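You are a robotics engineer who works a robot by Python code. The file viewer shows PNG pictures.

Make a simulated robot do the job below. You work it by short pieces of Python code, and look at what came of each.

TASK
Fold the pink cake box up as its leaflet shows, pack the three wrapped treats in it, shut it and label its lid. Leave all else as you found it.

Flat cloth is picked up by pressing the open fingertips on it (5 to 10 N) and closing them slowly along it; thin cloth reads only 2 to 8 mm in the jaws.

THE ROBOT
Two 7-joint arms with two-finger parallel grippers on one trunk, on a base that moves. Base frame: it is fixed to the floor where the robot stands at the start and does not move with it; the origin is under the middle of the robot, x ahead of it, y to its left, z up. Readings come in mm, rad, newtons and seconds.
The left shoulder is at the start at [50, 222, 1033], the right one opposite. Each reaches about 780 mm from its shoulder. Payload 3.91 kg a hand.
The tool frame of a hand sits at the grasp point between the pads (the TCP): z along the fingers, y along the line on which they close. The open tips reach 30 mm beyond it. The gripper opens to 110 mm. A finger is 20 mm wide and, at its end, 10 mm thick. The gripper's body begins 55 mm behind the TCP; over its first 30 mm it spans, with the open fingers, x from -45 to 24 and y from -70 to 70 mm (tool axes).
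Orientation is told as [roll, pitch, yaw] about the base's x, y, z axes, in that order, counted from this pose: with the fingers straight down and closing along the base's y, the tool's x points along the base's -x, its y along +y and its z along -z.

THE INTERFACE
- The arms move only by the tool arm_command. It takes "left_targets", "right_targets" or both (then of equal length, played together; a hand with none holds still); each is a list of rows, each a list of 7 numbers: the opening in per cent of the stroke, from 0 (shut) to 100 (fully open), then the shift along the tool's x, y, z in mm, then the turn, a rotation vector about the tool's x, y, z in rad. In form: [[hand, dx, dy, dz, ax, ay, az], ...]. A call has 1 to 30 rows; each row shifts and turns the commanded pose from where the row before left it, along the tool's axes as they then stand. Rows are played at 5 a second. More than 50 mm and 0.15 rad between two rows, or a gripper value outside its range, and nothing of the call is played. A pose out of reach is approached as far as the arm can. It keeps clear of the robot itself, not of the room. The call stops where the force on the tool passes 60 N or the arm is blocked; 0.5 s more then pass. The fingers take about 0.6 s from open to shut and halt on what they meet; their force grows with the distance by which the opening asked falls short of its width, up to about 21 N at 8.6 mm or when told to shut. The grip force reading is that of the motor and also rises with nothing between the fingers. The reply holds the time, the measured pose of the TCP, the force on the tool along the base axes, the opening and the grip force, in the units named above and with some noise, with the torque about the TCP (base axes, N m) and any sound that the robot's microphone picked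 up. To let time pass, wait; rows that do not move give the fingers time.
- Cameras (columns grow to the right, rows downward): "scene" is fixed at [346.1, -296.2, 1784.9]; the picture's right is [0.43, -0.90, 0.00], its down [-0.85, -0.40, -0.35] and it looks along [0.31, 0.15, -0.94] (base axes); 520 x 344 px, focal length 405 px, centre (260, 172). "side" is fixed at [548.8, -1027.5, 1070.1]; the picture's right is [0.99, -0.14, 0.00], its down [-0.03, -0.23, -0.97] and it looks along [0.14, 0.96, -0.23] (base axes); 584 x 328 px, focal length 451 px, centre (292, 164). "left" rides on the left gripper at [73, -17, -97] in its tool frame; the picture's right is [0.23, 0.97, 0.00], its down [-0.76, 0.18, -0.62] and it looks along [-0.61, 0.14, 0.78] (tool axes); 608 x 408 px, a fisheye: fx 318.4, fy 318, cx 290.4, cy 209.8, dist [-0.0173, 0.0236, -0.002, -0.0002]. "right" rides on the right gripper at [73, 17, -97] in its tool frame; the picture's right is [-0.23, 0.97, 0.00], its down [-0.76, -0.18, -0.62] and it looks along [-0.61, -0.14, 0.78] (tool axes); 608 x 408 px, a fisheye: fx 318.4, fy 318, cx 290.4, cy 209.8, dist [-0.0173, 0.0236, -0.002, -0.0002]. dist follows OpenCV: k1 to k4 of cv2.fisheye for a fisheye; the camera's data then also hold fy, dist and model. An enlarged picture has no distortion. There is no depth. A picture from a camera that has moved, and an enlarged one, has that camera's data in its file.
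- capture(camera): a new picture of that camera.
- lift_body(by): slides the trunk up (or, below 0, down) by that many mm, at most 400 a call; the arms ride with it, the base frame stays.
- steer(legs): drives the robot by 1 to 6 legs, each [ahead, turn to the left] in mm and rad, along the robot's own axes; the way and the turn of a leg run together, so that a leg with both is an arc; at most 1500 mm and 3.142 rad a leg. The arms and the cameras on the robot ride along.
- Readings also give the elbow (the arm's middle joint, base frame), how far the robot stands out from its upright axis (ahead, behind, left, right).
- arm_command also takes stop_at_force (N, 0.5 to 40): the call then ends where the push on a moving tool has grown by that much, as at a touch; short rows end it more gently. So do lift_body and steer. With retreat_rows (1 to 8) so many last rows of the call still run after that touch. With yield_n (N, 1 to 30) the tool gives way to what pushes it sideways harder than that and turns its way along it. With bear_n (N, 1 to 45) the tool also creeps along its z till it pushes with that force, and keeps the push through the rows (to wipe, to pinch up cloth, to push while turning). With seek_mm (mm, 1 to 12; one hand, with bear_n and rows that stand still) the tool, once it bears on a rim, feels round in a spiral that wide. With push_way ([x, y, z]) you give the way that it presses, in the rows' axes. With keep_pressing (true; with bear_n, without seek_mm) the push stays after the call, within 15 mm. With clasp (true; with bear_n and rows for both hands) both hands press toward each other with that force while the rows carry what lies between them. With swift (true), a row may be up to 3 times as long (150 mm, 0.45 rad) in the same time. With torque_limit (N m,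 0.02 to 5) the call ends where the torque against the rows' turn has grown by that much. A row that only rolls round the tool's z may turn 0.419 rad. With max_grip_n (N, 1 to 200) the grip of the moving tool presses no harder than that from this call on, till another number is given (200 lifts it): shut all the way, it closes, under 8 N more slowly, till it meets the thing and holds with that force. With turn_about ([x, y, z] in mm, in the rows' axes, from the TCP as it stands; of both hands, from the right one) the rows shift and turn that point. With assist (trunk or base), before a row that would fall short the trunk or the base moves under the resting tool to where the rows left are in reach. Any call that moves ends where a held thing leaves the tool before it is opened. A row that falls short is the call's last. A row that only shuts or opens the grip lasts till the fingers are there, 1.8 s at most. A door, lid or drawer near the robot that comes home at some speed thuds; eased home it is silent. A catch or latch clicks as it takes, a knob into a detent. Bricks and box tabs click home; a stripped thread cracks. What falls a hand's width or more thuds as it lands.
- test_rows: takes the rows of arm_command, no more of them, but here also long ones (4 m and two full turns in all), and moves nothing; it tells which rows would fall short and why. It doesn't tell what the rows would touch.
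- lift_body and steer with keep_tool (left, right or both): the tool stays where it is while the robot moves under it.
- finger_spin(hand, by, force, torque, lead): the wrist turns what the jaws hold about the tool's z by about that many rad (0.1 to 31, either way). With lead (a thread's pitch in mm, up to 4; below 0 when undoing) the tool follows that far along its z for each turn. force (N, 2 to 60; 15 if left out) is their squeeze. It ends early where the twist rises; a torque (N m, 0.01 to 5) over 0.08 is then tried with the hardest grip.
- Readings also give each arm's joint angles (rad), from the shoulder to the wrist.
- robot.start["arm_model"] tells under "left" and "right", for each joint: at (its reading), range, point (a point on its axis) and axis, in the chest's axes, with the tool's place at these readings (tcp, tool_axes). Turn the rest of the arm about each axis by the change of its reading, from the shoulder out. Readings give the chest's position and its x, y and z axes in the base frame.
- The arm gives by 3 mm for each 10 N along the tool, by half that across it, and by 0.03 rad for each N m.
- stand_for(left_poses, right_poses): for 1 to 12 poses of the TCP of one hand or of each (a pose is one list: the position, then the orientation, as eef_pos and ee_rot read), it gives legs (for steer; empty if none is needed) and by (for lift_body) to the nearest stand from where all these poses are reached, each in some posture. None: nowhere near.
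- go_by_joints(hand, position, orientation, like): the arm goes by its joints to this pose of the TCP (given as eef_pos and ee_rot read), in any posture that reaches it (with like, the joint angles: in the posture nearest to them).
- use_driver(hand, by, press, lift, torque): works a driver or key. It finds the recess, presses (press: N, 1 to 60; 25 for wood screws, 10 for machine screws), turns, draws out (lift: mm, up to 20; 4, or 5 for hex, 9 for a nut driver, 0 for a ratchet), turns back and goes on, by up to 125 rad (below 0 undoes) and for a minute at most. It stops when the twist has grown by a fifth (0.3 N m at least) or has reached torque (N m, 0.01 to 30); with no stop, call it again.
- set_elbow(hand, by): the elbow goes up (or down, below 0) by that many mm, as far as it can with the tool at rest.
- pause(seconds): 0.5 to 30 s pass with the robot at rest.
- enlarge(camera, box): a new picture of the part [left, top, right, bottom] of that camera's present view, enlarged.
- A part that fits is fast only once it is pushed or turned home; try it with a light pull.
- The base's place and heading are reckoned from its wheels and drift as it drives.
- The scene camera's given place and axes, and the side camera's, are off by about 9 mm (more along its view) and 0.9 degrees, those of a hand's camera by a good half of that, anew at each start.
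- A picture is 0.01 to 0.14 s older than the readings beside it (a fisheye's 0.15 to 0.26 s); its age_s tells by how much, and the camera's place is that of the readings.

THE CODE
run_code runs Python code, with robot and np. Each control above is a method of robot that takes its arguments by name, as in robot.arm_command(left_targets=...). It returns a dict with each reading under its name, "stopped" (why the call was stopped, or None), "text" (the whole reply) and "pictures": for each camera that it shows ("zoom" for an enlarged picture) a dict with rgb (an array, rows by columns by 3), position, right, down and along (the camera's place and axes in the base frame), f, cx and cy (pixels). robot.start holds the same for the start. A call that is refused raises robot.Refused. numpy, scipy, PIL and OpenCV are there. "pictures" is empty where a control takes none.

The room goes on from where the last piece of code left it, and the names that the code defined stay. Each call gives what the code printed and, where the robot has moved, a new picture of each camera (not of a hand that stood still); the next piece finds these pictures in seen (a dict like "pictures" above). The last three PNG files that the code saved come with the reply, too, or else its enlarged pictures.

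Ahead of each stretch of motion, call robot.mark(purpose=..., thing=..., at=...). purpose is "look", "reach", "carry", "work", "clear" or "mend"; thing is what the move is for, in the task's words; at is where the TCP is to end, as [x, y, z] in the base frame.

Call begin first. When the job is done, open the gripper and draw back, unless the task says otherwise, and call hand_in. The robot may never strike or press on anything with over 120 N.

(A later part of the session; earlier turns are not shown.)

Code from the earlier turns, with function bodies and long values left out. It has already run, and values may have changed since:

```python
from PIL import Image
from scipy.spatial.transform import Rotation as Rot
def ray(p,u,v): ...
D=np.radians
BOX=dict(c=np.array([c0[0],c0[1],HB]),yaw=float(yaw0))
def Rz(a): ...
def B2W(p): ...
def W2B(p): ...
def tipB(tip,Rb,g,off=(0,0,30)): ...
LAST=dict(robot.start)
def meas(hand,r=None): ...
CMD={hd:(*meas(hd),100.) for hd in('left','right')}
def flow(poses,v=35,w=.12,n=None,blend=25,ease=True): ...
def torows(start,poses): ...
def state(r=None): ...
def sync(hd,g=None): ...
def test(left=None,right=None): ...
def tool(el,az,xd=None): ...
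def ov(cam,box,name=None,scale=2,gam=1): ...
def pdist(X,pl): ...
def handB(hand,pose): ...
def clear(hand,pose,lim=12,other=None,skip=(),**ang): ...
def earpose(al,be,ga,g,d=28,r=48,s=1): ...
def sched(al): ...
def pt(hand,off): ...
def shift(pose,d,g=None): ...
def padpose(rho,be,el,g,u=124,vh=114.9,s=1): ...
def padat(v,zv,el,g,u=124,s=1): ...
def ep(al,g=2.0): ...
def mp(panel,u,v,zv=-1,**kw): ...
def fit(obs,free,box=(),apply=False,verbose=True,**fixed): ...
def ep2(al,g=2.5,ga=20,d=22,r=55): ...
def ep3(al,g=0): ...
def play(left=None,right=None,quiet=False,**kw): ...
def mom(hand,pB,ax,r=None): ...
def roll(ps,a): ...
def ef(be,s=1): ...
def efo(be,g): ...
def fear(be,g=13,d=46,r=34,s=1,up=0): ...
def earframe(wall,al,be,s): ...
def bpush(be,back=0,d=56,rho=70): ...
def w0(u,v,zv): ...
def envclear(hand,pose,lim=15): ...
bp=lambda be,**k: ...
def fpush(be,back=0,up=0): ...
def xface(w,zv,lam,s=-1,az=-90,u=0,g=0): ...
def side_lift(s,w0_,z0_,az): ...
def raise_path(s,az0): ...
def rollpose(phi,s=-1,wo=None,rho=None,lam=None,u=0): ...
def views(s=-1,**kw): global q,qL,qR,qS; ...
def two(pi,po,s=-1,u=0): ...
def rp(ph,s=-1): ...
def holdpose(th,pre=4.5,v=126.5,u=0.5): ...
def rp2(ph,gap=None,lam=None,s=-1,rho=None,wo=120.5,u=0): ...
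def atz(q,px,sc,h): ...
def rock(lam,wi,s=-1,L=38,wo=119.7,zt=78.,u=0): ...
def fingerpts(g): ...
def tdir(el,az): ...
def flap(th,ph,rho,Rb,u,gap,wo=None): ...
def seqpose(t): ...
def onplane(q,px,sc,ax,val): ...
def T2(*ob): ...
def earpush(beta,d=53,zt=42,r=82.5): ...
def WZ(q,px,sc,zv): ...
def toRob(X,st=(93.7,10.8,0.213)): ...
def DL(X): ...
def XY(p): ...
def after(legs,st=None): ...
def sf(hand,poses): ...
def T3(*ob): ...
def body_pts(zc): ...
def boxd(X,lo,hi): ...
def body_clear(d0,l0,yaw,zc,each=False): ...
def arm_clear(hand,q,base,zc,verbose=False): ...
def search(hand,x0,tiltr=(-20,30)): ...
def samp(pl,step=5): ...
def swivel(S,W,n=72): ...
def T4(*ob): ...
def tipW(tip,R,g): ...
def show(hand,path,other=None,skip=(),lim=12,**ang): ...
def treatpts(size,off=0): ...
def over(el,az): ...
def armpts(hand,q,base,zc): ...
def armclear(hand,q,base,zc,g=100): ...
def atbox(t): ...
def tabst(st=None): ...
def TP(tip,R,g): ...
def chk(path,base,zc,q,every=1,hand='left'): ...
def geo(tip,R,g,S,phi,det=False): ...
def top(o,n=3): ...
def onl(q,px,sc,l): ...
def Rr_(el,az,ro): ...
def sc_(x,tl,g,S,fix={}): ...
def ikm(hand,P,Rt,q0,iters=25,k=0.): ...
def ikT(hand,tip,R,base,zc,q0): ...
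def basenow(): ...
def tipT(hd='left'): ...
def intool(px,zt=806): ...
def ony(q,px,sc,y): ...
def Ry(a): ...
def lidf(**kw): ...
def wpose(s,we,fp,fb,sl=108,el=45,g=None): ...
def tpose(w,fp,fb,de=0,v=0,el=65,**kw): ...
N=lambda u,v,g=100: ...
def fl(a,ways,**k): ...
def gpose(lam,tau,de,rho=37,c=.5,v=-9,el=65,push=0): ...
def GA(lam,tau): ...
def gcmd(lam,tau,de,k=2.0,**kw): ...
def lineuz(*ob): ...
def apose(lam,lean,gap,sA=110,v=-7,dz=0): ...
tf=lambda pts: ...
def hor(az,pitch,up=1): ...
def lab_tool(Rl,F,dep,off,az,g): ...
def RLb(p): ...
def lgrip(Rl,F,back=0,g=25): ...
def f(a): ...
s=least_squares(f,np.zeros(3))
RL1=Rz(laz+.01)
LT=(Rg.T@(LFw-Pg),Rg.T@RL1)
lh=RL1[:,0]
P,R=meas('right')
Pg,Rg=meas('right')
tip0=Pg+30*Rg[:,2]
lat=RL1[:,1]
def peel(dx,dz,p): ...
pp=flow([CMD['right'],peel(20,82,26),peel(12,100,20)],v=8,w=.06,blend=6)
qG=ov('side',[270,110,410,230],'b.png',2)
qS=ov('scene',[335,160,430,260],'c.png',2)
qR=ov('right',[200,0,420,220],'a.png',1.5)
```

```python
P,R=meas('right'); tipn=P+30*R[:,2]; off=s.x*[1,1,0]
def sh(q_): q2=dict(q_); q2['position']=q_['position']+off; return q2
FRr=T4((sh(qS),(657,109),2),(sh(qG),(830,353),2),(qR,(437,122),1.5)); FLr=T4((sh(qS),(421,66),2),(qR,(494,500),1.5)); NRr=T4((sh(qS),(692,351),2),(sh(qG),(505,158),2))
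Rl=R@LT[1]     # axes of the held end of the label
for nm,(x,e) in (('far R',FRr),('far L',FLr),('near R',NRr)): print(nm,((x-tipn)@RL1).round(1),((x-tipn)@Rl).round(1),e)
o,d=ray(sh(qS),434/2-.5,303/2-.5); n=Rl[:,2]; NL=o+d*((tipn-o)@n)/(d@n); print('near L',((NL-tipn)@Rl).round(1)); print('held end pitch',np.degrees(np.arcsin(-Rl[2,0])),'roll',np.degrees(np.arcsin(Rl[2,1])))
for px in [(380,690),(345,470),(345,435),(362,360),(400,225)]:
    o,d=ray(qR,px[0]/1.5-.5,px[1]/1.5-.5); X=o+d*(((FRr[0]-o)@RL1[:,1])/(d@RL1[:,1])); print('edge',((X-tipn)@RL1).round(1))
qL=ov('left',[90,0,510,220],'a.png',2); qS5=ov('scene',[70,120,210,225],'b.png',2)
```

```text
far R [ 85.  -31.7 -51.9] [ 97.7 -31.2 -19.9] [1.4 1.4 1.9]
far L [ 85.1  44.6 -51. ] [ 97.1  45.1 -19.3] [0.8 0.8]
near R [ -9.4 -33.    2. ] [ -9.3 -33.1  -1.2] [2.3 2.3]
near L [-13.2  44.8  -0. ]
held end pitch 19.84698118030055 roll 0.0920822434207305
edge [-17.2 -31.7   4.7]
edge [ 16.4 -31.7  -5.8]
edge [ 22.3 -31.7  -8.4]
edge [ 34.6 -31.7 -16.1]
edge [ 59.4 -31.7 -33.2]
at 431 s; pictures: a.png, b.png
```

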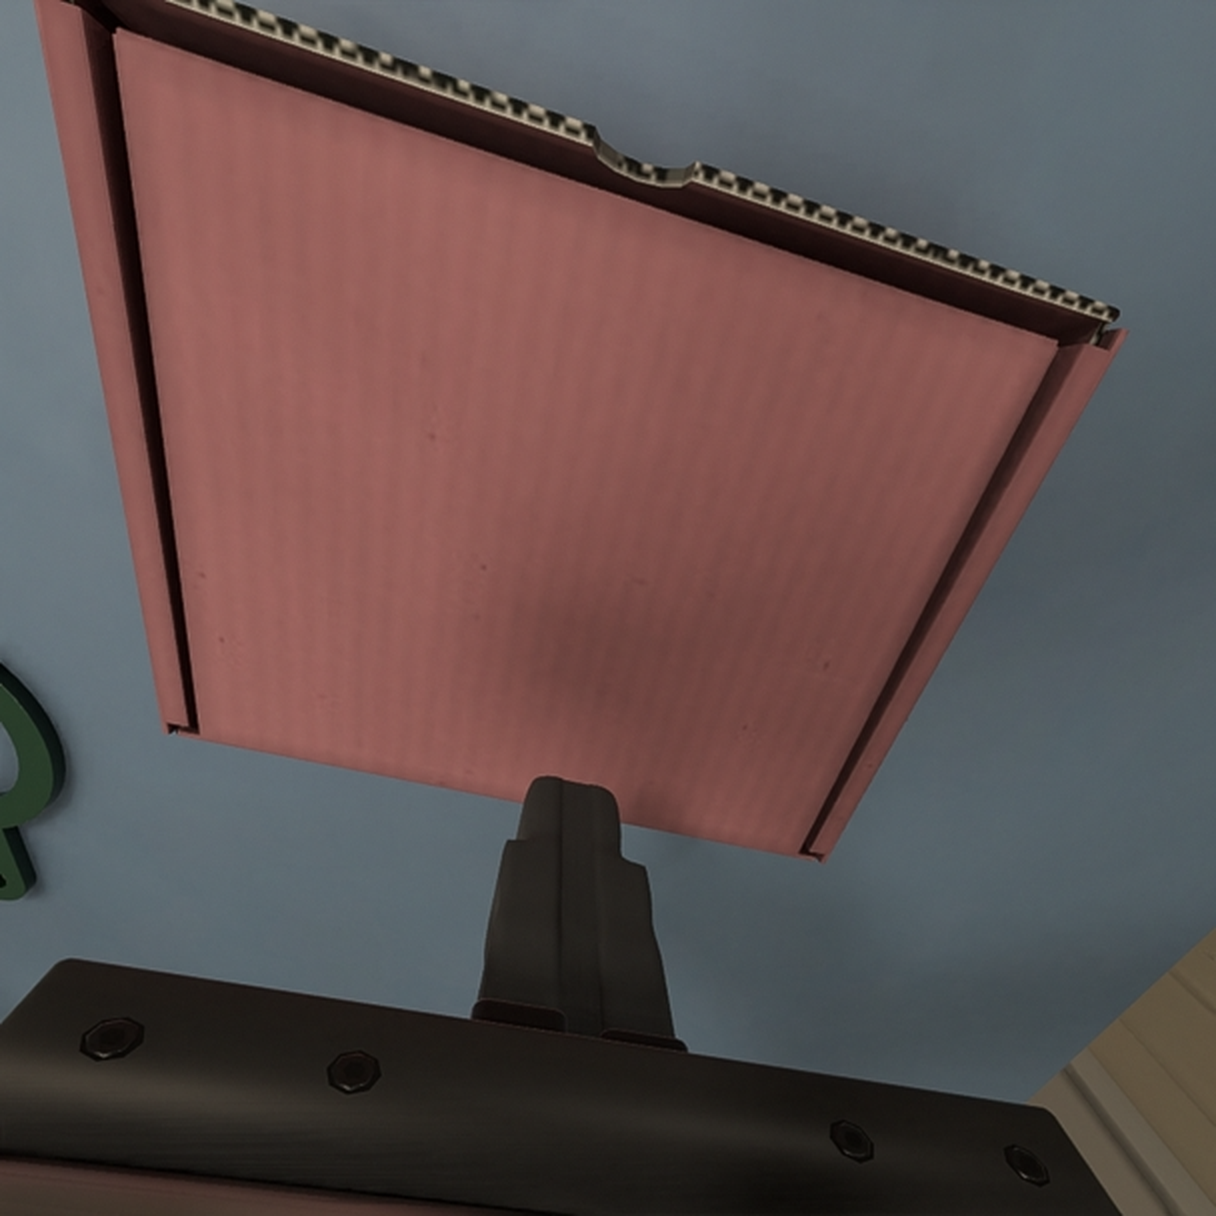

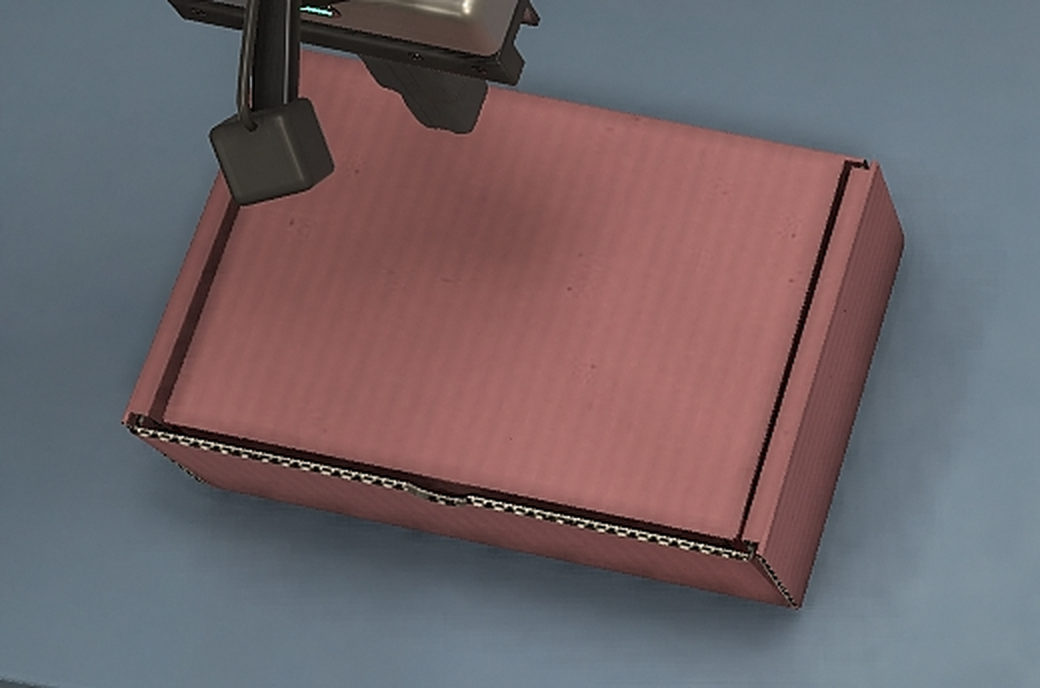

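```python
obL=[(qL,(115,32),2,'lid',(305.7,-107.5,-2)),(qL,(1058,343),2,'lid',(305.7,107.5,-2)),(qL,(198,732),2,'lid',(154.5,-107.5,-2)),(qL,(802,852),2,'lid',(154.5,107.5,-2)),(qL,(1128,330),2,'oL',(-78,198)),(qL,(825,862),2,'oL',(78,198)),(qL,(166,733),2,'oR',(78,-198))]
obS=[(qS5,(164,423),2,'lid',(305.7,107.5,-2)),(qS5,(737,537),2,'lid',(305.7,-107.5,-2)),(qS5,(850,165),2,'lid',(154.5,-107.5,-2)),(qS5,(876,164),2,'oR',(78,-198)),(qS5,(904,240),2,'oR',(78,-118.5)),(qS5,(801,608),2,'oR',(-78,-118.5)),(qS5,(123,423),2,'oL',(-78,198))]
fit(obL,{'lid':93},('u','v','yaw')); fit(obS,{'lid':93},('u','v','yaw'))
fit(obL+obS,{'lid':93,'back':89},('u','v','yaw'),apply=True)
lidz=lambda u: np.interp(u,[mp('lid',305,0,-2.1)[0],mp('lid',155,0,-2.1)[0]],[mp('lid',305,0,-2.1)[2],mp('lid',155,0,-2.1)[2]])
print(mp('lid',305,0,-2.1),mp('lid',155,0,-2.1))
UC=(mp('lid',305.7,0,-2.1)[0]+mp('lid',154.5,0,-2.1)[0])/2-1.2; VC=-20.8; print('label centre',UC,VC)
def lab(u,z_,p,v=None,g=0,yaw=0):
    "tip of the jaws at (u, z), held end pitched p"
    Rl_=Rz(BOX['yaw']+D(yaw))@Ry(p); return tipW(B2W([u,VC-6.6 if v is None else v,z_]),Rl_@LT[1].T,g)
hov=lab(UC+57-85,lidz(57)+51.5+12,20)
sync('right')
pc=flow([CMD['right'],lab(-25,165,20,v=-300),lab(UC+57-85,158,20,v=-90),hov],v=34,blend=40)
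test(right=pc); q,w=chk(pc+[lab(-46,90,12)],*basenow(),np.array(LAST['right_joint angles']),4,'right')
print([clear('right',p,14,other=CMD['left']) for p in pc[-4:]+[lab(-46,90,12)]])
```

```text
{'lid': 93.2, 'u': -2.4, 'v': -1.1, 'yaw': 0.7} res mm [ 0.1 -0.3 -0.1  0.3  0.7  3.9 -2.3  3.2  1.4 -2.5 -0.2  0.9 -0.9  0.1]
{'lid': 92.2, 'u': -1.4, 'v': -1.3, 'yaw': 0.1} res mm [ 0.8 -1.4 -0.   0.  -1.1 -3.5 -0.5 -0.4  0.1  1.5 -0.5  1.5  1.9  0.8]
{'lid': 92.3, 'back': 89.8, 'u': -1.5, 'v': -1.0, 'yaw': 0.5} res mm [ 0.2 -1.5  0.5  0.5  0.6  3.6 -2.3  3.3  0.5  0.  -0.8  1.9 -0.8  0.9  1.4  1.5  0.6  1.  -2.1 -3.4 -1.2 -1.4 -0.7  0.6  0.   0.8  1.8  2. ]
[-72.244   0.     72.383] [76.911  0.    77.708]
label centre 1.0337605651589528 -20.8
right 18 every row is in reach
[ 553. -580.  966.] 0 [ 1.    1.76 -1.52  1.45  0.29  0.68 -0.28] 0.0 0.81 elb [ 125. -546. 1165.] wr [ 357. -654. 1033.] 465 {'body/leaf': 80, 'f+/leaf': 89, 'f-/leaf': 98}
[ 547. -450.  956.] 0 [ 1.22  1.84 -1.73  1.97  0.59  0.26 -0.67] 0.0 0.54 elb [  98. -542. 1162.] wr [ 351. -524. 1024.] 357 {'body/leaf': 87, 'f+/leaf': 103, 'cam/leaf': 106}
[ 540. -321.  947.] 0 [ 2.3   1.96 -2.57  2.34  0.3  -0.27 -0.63] 55.6 0.0 elb [  90. -529. 1065.] wr [ 350. -405. 1046.] 266 {'cam/leaf': 156, 'body/board': 161, 'body/leaf': 174}
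[ 540. -191.  943.] 0 [ 1.77  1.09 -2.47  2.47 -0.47 -1.03  0.53] 0.0 0.04 elb [ 305. -509. 1159.] wr [ 344. -264. 1010.] 231 {'body/board': 113, 'cam/board': 147, 'neck/board': 150}
[541. -62. 927.] 0 [ 1.53  0.51 -2.21  2.34 -0.21 -1.46  0.53] 0.0 0.18 elb [ 424. -382. 1123.] wr [ 345. -136.  995.] 267 {'body/board': 97, 'cam/board': 131, 'neck/board': 134}
[522. -46. 872.] 0 [ 1.32  0.35 -2.33  2.16 -0.5  -1.63  0.59] 0.0 0.24 elb [ 428. -341. 1061.] wr [ 319. -120.  912.] 312 {'body/board': 29, 'cam/board': 62, 'neck/board': 62}
['', '', '', '', 'f+/front 3, f+/lid 5, f+/tuck 6']
at 431 s; pictures: scene, side
```

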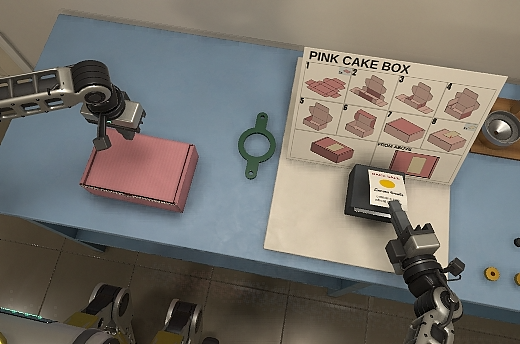

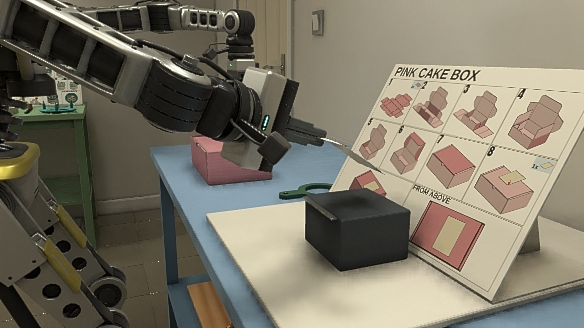

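```python
pc=flow([CMD['right'],lab(5,175,20,v=-380),lab(18,166,20,v=-220),lab(UC+57-85,156,20,v=-70),hov],v=32,blend=50)
test(right=pc); q,w=chk(pc,*basenow(),np.array(LAST['right_joint angles']),3,'right')
robot.mark(purpose='carry',thing='label',at=hov[0].round().tolist())
r=play(right=pc)
qD=ov('side',[170,90,290,180],'a.png',2); qS=ov('scene',[70,120,210,225],'b.png',2); qL=ov('left',[90,0,510,220],'c.png',2)
```

```text
right 19 every row is in reach
[ 555. -581.  966.] 0 [ 1.    1.75 -1.51  1.44  0.28  0.68 -0.27] 0.0 0.81 elb [ 126. -546. 1165.] wr [ 359. -655. 1033.] 466 {'body/leaf': 79, 'f+/leaf': 89, 'f-/leaf': 98}
[ 562. -488.  961.] 0 [ 1.09  1.8  -1.59  1.81  0.43  0.37 -0.47] 0.0 0.7 elb [ 113. -544. 1166.] wr [ 366. -562. 1029.] 393 {'body/leaf': 72, 'f+/leaf': 90, 'f-/leaf': 100}
[ 569. -395.  957.] 0 [ 1.82  1.78 -2.22  2.08  0.87  0.01 -1.01] 0.0 0.35 elb [ 112. -544. 1122.] wr [ 373. -469. 1024.] 330 {'cam/leaf': 97, 'body/leaf': 108, 'body/board': 127}
[ 578. -303.  951.] 0 [ 2.04  1.53 -2.57  2.26 -0.5  -0.41  0.43] 0.0 0.0 elb [ 183. -547. 1140.] wr [ 382. -376. 1019.] 287 {'body/board': 121, 'cam/leaf': 136, 'cam/board': 156}
[ 575. -210.  946.] 0 [ 1.86  1.11 -2.49  2.36 -0.45 -0.88  0.57] 0.0 0.07 elb [ 297. -512. 1170.] wr [ 379. -284. 1014.] 260 {'body/board': 116, 'cam/board': 150, 'neck/board': 154}
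[ 550. -121.  940.] 0 [ 1.68  0.73 -2.34  2.41 -0.3  -1.29  0.57] 0.0 0.1 elb [ 386. -440. 1155.] wr [ 354. -194. 1008.] 246 {'body/board': 110, 'cam/board': 144, 'neck/board': 147}
[541. -46. 922.] 0 [ 1.53  0.43 -2.21  2.3  -0.19 -1.49  0.56] 0.0 0.21 elb [ 433. -361. 1123.] wr [ 345. -120.  990.] 276 {'body/board': 92, 'cam/board': 127, 'neck/board': 130}
right joints allow a turn about the tool's z of: [4.014, -4.014] | stops so far: 2, the hardest at 62 N
left tipB [ 40.2  10.7 149. ] F_B [ 0.6 -0.   0.8] T [0.02, -0.01, 0.0] gap 0.0 gf 16.1 off cmd [ 0.5  0.2 -1. ] 0.006 q [1.688, 0.208, -1.731, 1.292, 1.721, -1.47, 1.052]
right tipB [-28.9 -29.4 139.6] F_B [-0.  -0.2 -0.7] T [-0.01, 0.02, -0.02] gap 0.1 gf 21.1 off cmd [-1.9 -2.  -0.8] 0.006 q [1.323, 0.545, -2.011, 2.302, -0.258, -1.438, 0.342]
at 436 s; pictures: scene, right, side, a.png, b.png, c.png
```

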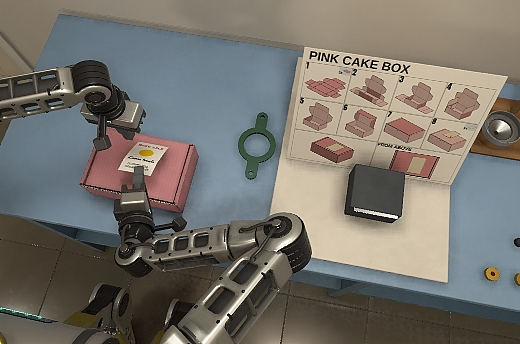

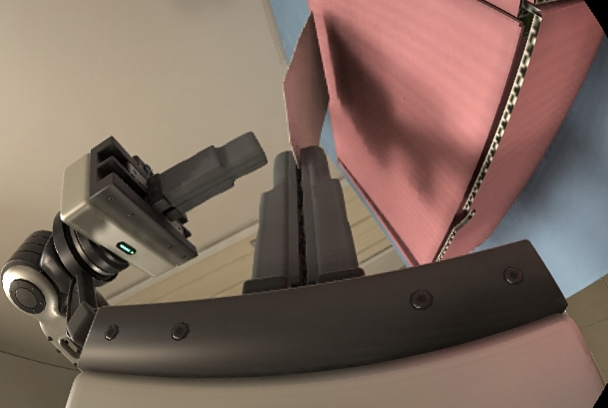

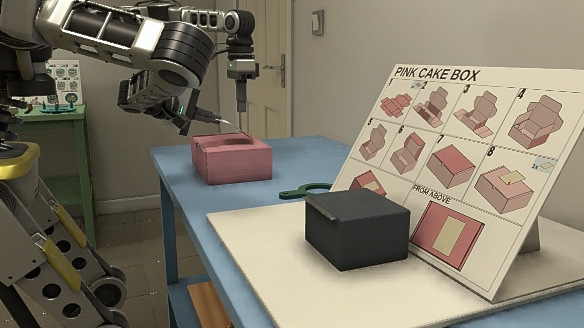

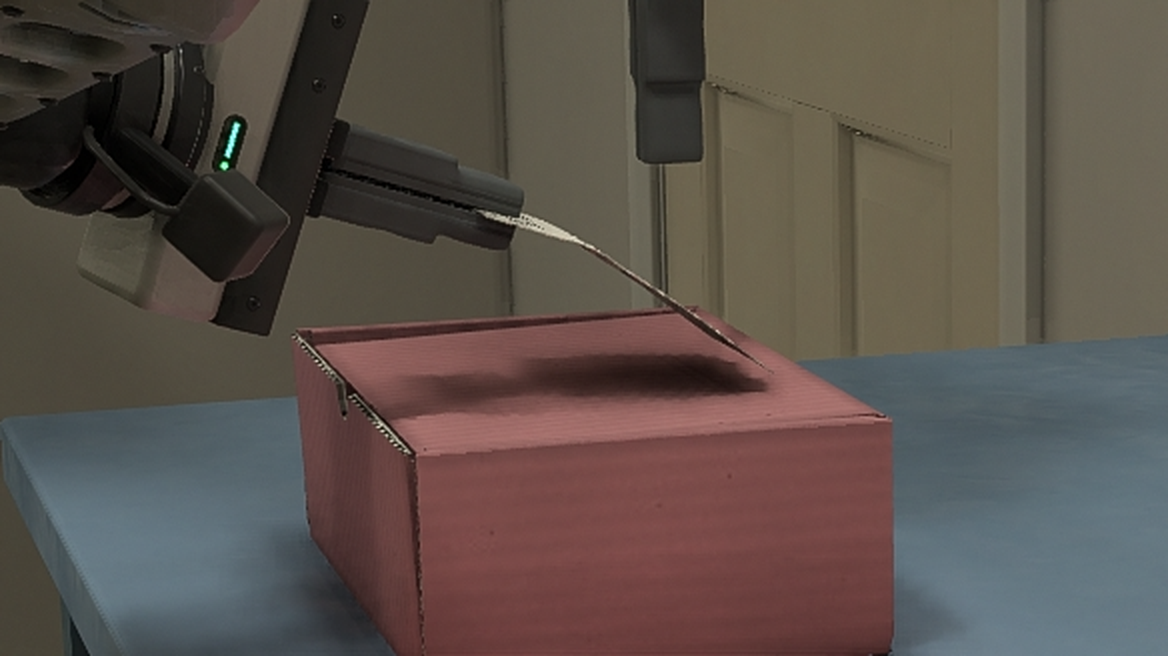

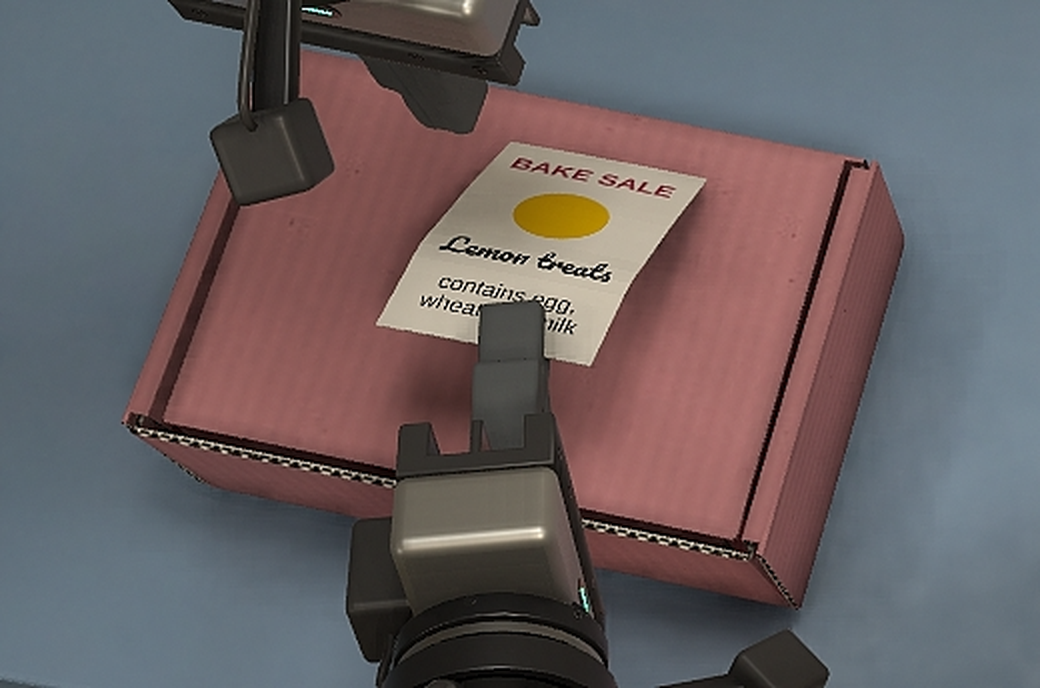

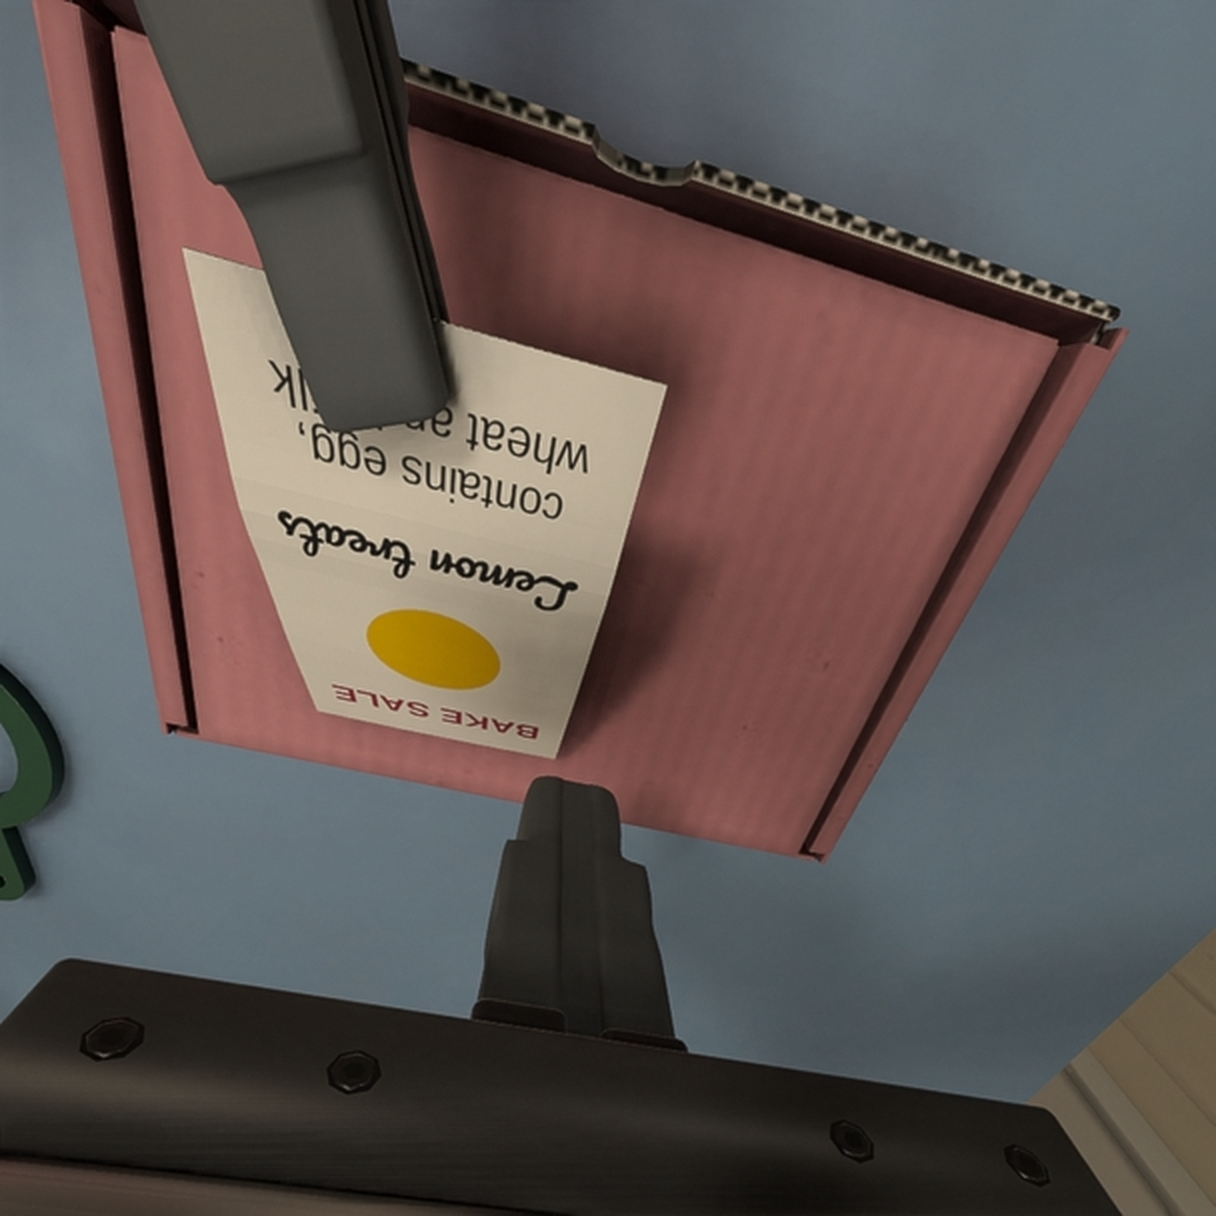

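```python
print('far-R',T2((qS,(706,179),2),(qL,(318,712),2)), T2((qS,(706,179),2),(qD,(772,372),2)))
print('far-L',T2((qS,(512,142),2),(qL,(555,758),2)))
print('near-R',T2((qS,(590,367),2),(qL,(183,249),2)))
print('near-L',T2((qS,(376,324),2),(qL,(667,385),2)))
state()
qS=ov('scene',[70,120,210,225],'s.png',2); qD=ov('side',[170,90,290,180],'d.png',2); qL=ov('left',[90,0,510,408],'l.png',2)
print(qS['rgb'].shape,qL['rgb'].shape)
```

```text
far-R (array([ 51.9, -63.7,  92.4]), array([0.4, 0.4])) (array([ 55.1, -60.9,  84.3]), array([0.4, 0.4]))
far-L (array([49.7,  8.4, 96.4]), array([1.3, 1.3]))
near-R (array([-41.7, -63.3, 148.7]), array([1.6, 1.6]))
near-L (array([-42.3,   9.3, 151.8]), array([2., 2.]))
left tipB [ 40.2  10.7 149. ] F_B [ 0.6 -0.   0.8] T [0.02, -0.01, 0.0] gap 0.0 gf 16.1 off cmd [ 0.5  0.2 -1. ] 0.006 q [1.688, 0.208, -1.731, 1.292, 1.721, -1.47, 1.052]
right tipB [-28.9 -29.4 139.6] F_B [-0.  -0.2 -0.7] T [-0.01, 0.02, -0.02] gap 0.1 gf 21.1 off cmd [-1.9 -2.  -0.8] 0.006 q [1.323, 0.545, -2.011, 2.302, -0.258, -1.438, 0.342]
(344, 520, 3) (608, 608, 3)
at 436 s; pictures: s.png, d.png, l.png
```

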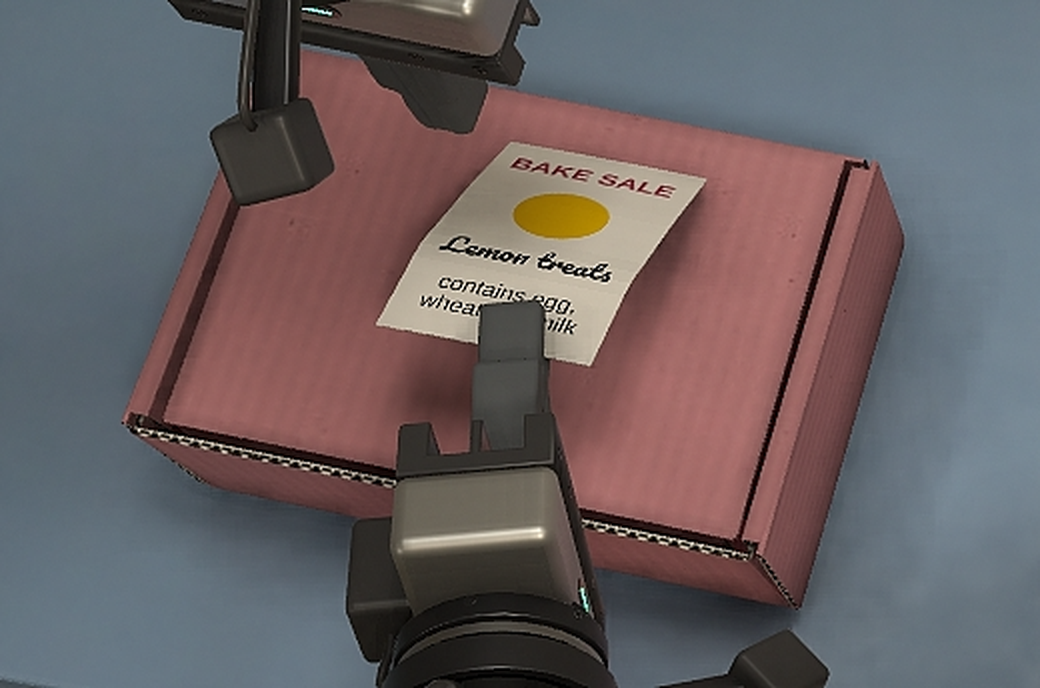

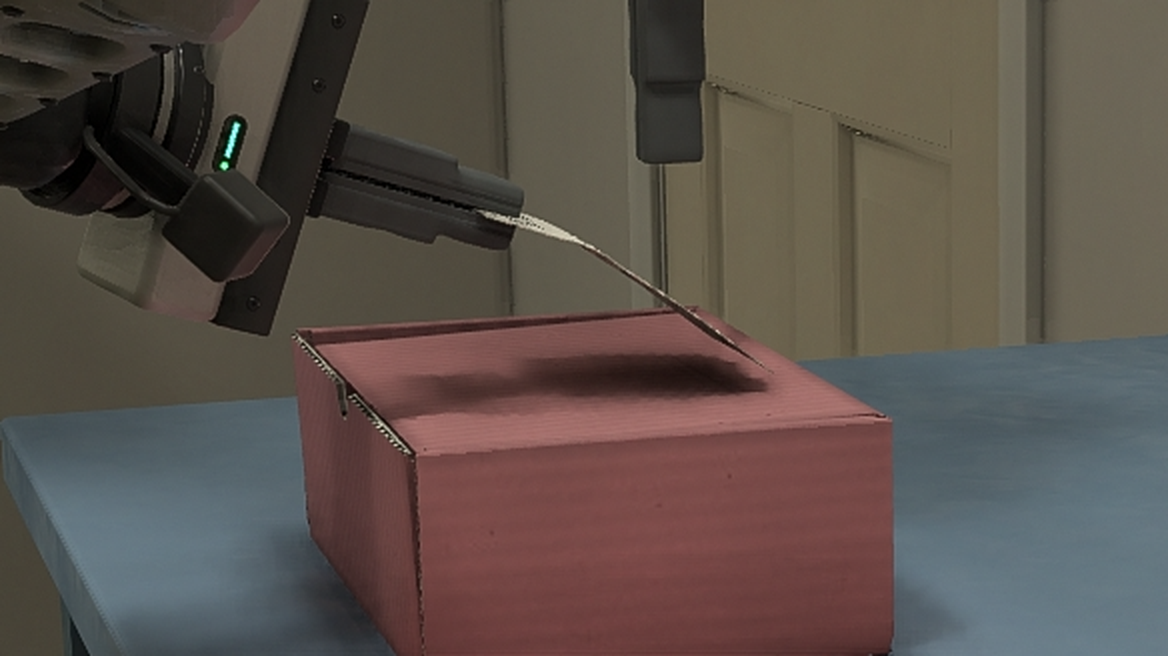

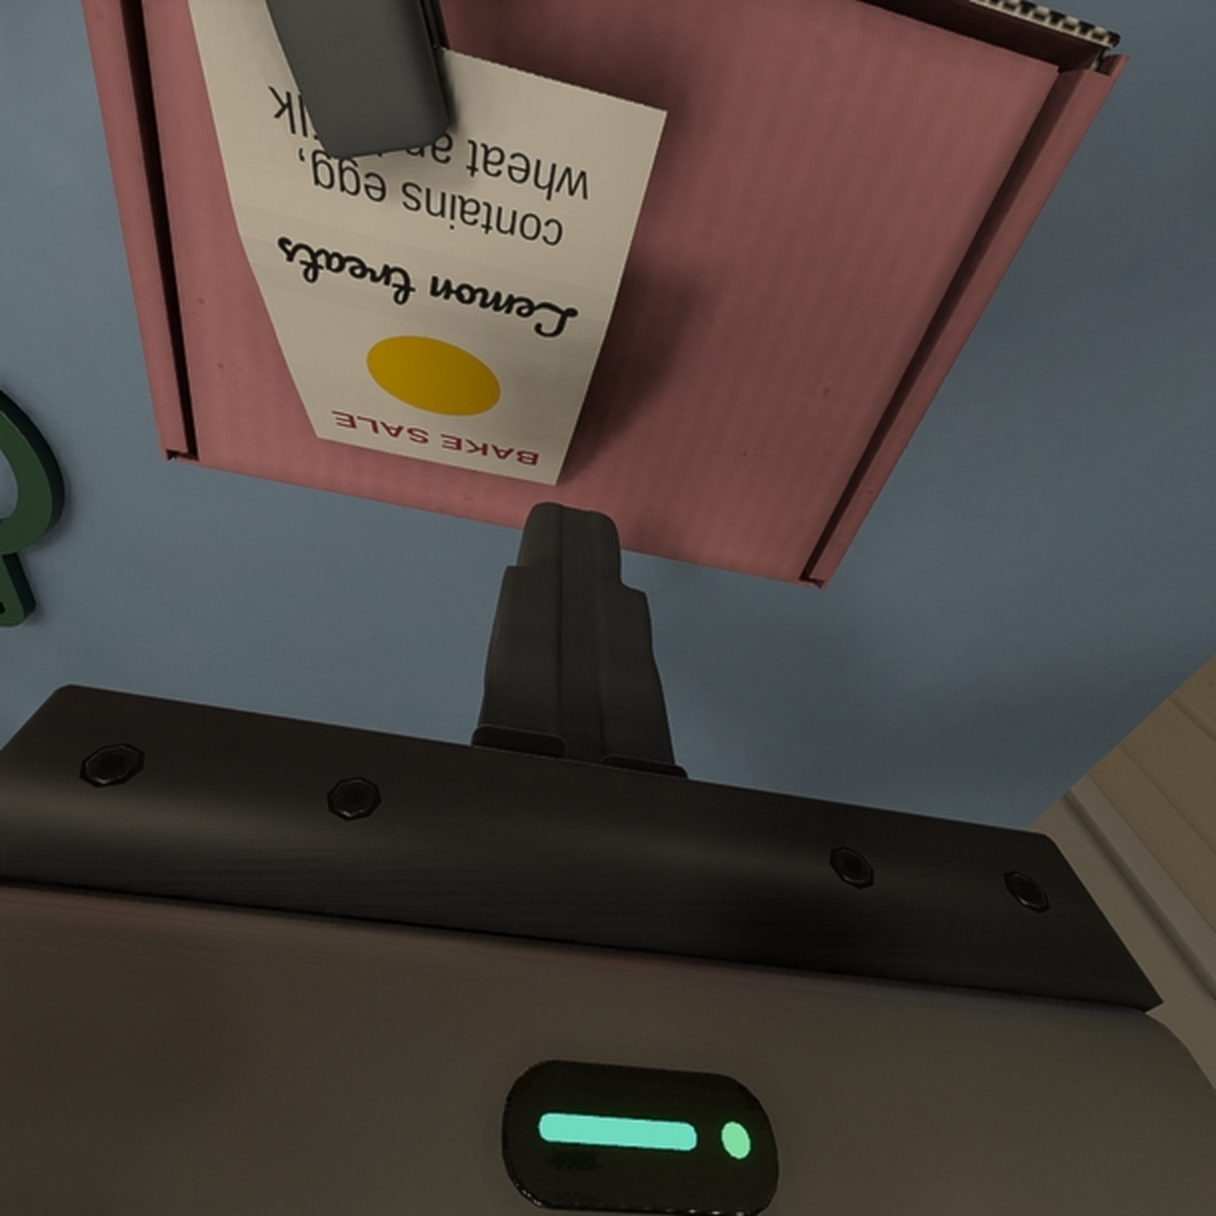

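```python
import glob,os
fs=sorted(glob.glob('*.png'),key=os.path.getmtime); print(fs[-60:])
q=robot.capture(camera='scene')['pictures']['scene']; Image.fromarray(q['rgb']).resize((1040,688),Image.LANCZOS).save('s.png')
print(os.getcwd())
```

```text
['a.png', 'b.png', 'c.png', 's.png', 'd.png', 'l.png']
/workdir/runs/start0
at 436 s; pictures: s.png
```

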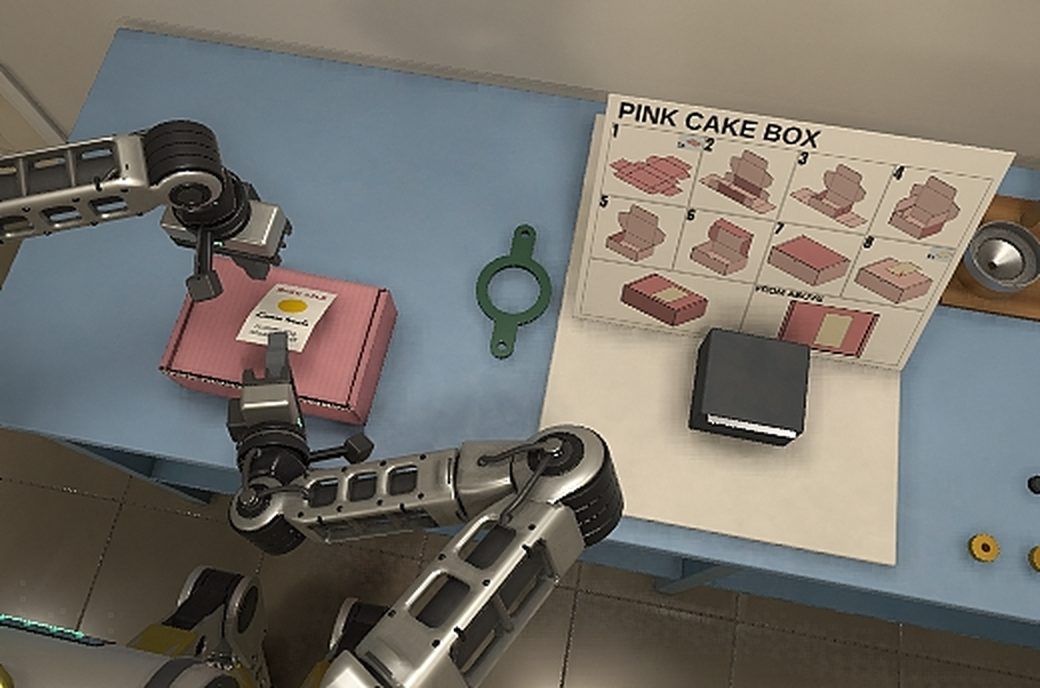

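```python
a=ov('scene',[290,125,460,190],'a.png',2); b=ov('scene',[370,115,480,190],'b.png',2)
```

```text
at 436 s; pictures: a.png, b.png
```

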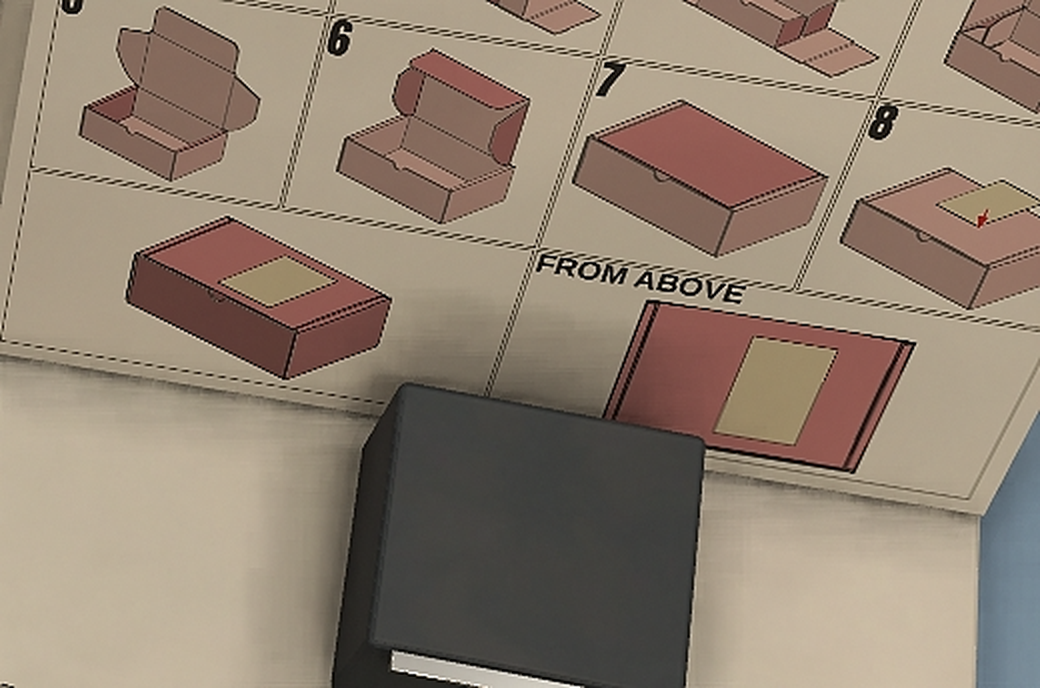

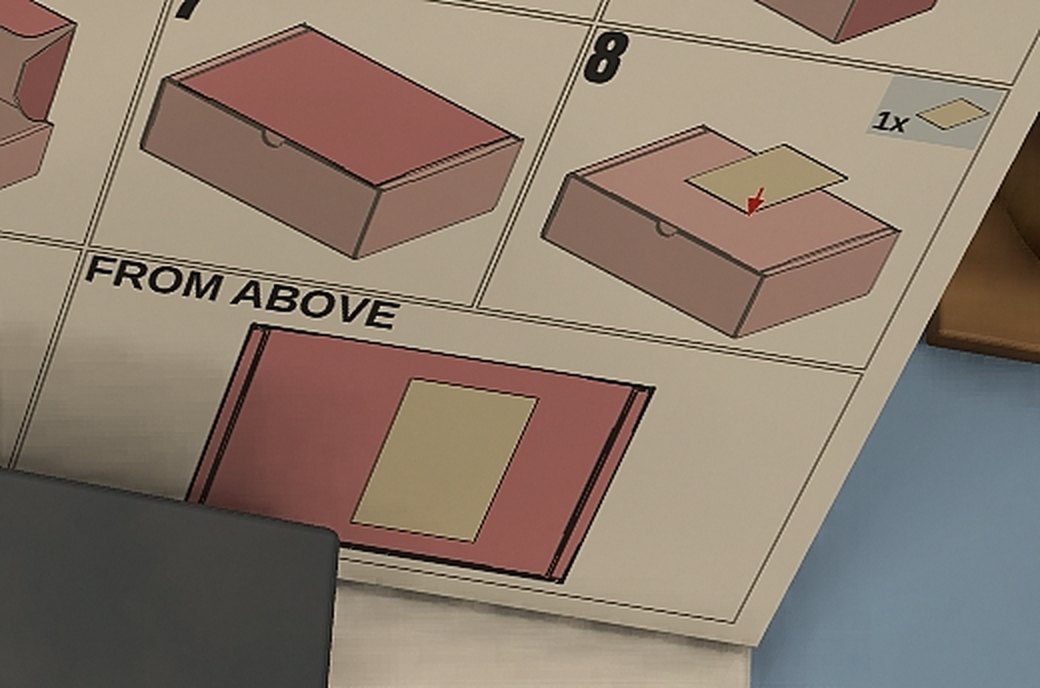

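```python
sync('right'); sync('left')
way=[(-26.8,131,20),(-32.5,121,20),(-37.5,111,19),(-41,101,16),(-43.3,90,12)]
pR=flow([CMD['right']]+[lab(*w) for w in way],v=5,w=.04,blend=8)
pL=flow([CMD['left'],tipB((46,VC,125),tool(90,0),25),tipB((47,VC,lidz(47)+16),tool(90,0),25)],v=10,n=len(pR),blend=20)
print(len(pR),len(pL)); test(pL,pR)
for a,b in list(zip(pL,pR))[::3]+[(pL[-1],pR[-1])]: print(W2B(b[0]+30*b[1][:,2]).round(1), clear('right',b,12,other=a),'|',clear('left',a,12))
# later poses
for p in (12,15,20):
    st=lab(-84,66,p,v=-38,g=10); print(p,clear('right',st,25,other=tipB((-48,VC,lidz(-48)),tool(90,0),25)))
    print(robot.test_rows(right_targets=torows(CMD['right'],[pR[-1],st]))['text'])
print(robot.test_rows(left_targets=torows(CMD['left'],[pL[-1],tipB((-50,VC,lidz(-48)),tool(90,0),25)]))['text'])
```

```text
13 13
left 13 every row is in reach
right 13 every row is in reach
[-28.3 -28.9 137.4]  | 
[-30.8 -27.4 124. ]  | 
[-37.  -27.4 111.7]  | 
[-41.1 -27.4  99.9]  | 
[-43.3 -27.4  90. ] f+/front 3, f+/lid 5, f+/tuck 7 | 
[-43.3 -27.4  90. ] f+/front 3, f+/lid 5, f+/tuck 7 | 
12 f+/front 2, f+/lid 14, f+/tuck 8, f-/front -1, f-/lid 6, f-/tuck 6, body/table 17, other hand 20
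every row is in reach
15 f+/front 3, f+/lid 14, f+/tuck 8, f-/front -0, f-/lid 6, f-/tuck 6, body/table 22, other hand 19
every row is in reach
20 f+/front 3, f+/lid 14, f+/tuck 9, f-/front -1, f-/lid 5, f-/tuck 5, other hand 18
every row is in reach
every row is in reach
at 436 s; pictures: scene, side
```

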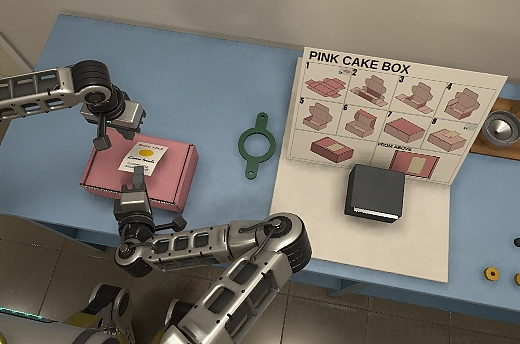

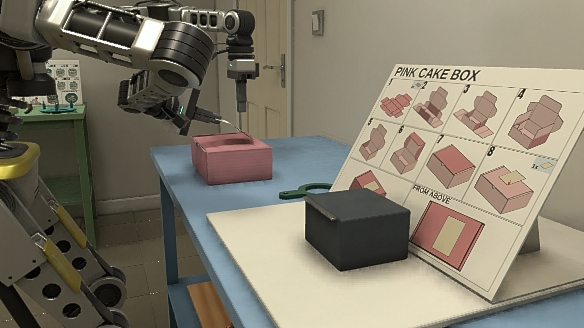

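```python
robot.mark(purpose='carry',thing='label',at=[float(x) for x in pR[-1][0]])
r=play(pL,pR,stop_at_force=6)
qS=ov('scene',[70,120,210,225],'s.png',2); qD=ov('side',[170,90,290,180],'d.png',2); qL=ov('left',[90,0,510,280],'l.png',2)
```

```text
left joints allow a turn about the tool's z of: [4.014, -1.92] | right joints allow a turn about the tool's z of: [3.665, -3.84] | stops so far: 2, the hardest at 62 N
left tipB [ 46.9 -20.8  91.8] F_B [-0.1 -0.7  0.1] T [0.0, -0.01, 0.01] gap 27.2 gf 0.1 off cmd [-0.1  0.1 -0.8] 0.005 q [1.595, 0.079, -1.801, 1.141, 1.693, -1.372, 1.044]
right tipB [-43.6 -24.8  90.4] F_B [0.2 0.2 0. ] T [-0.03, -0.02, -0.01] gap 0.1 gf 21.0 off cmd [-0.3  2.5  0.2] 0.007 q [1.166, 0.461, -2.159, 2.145, -0.6, -1.527, 0.435]
at 439 s; pictures: scene, right, left, side, s.png, d.png, l.png
```

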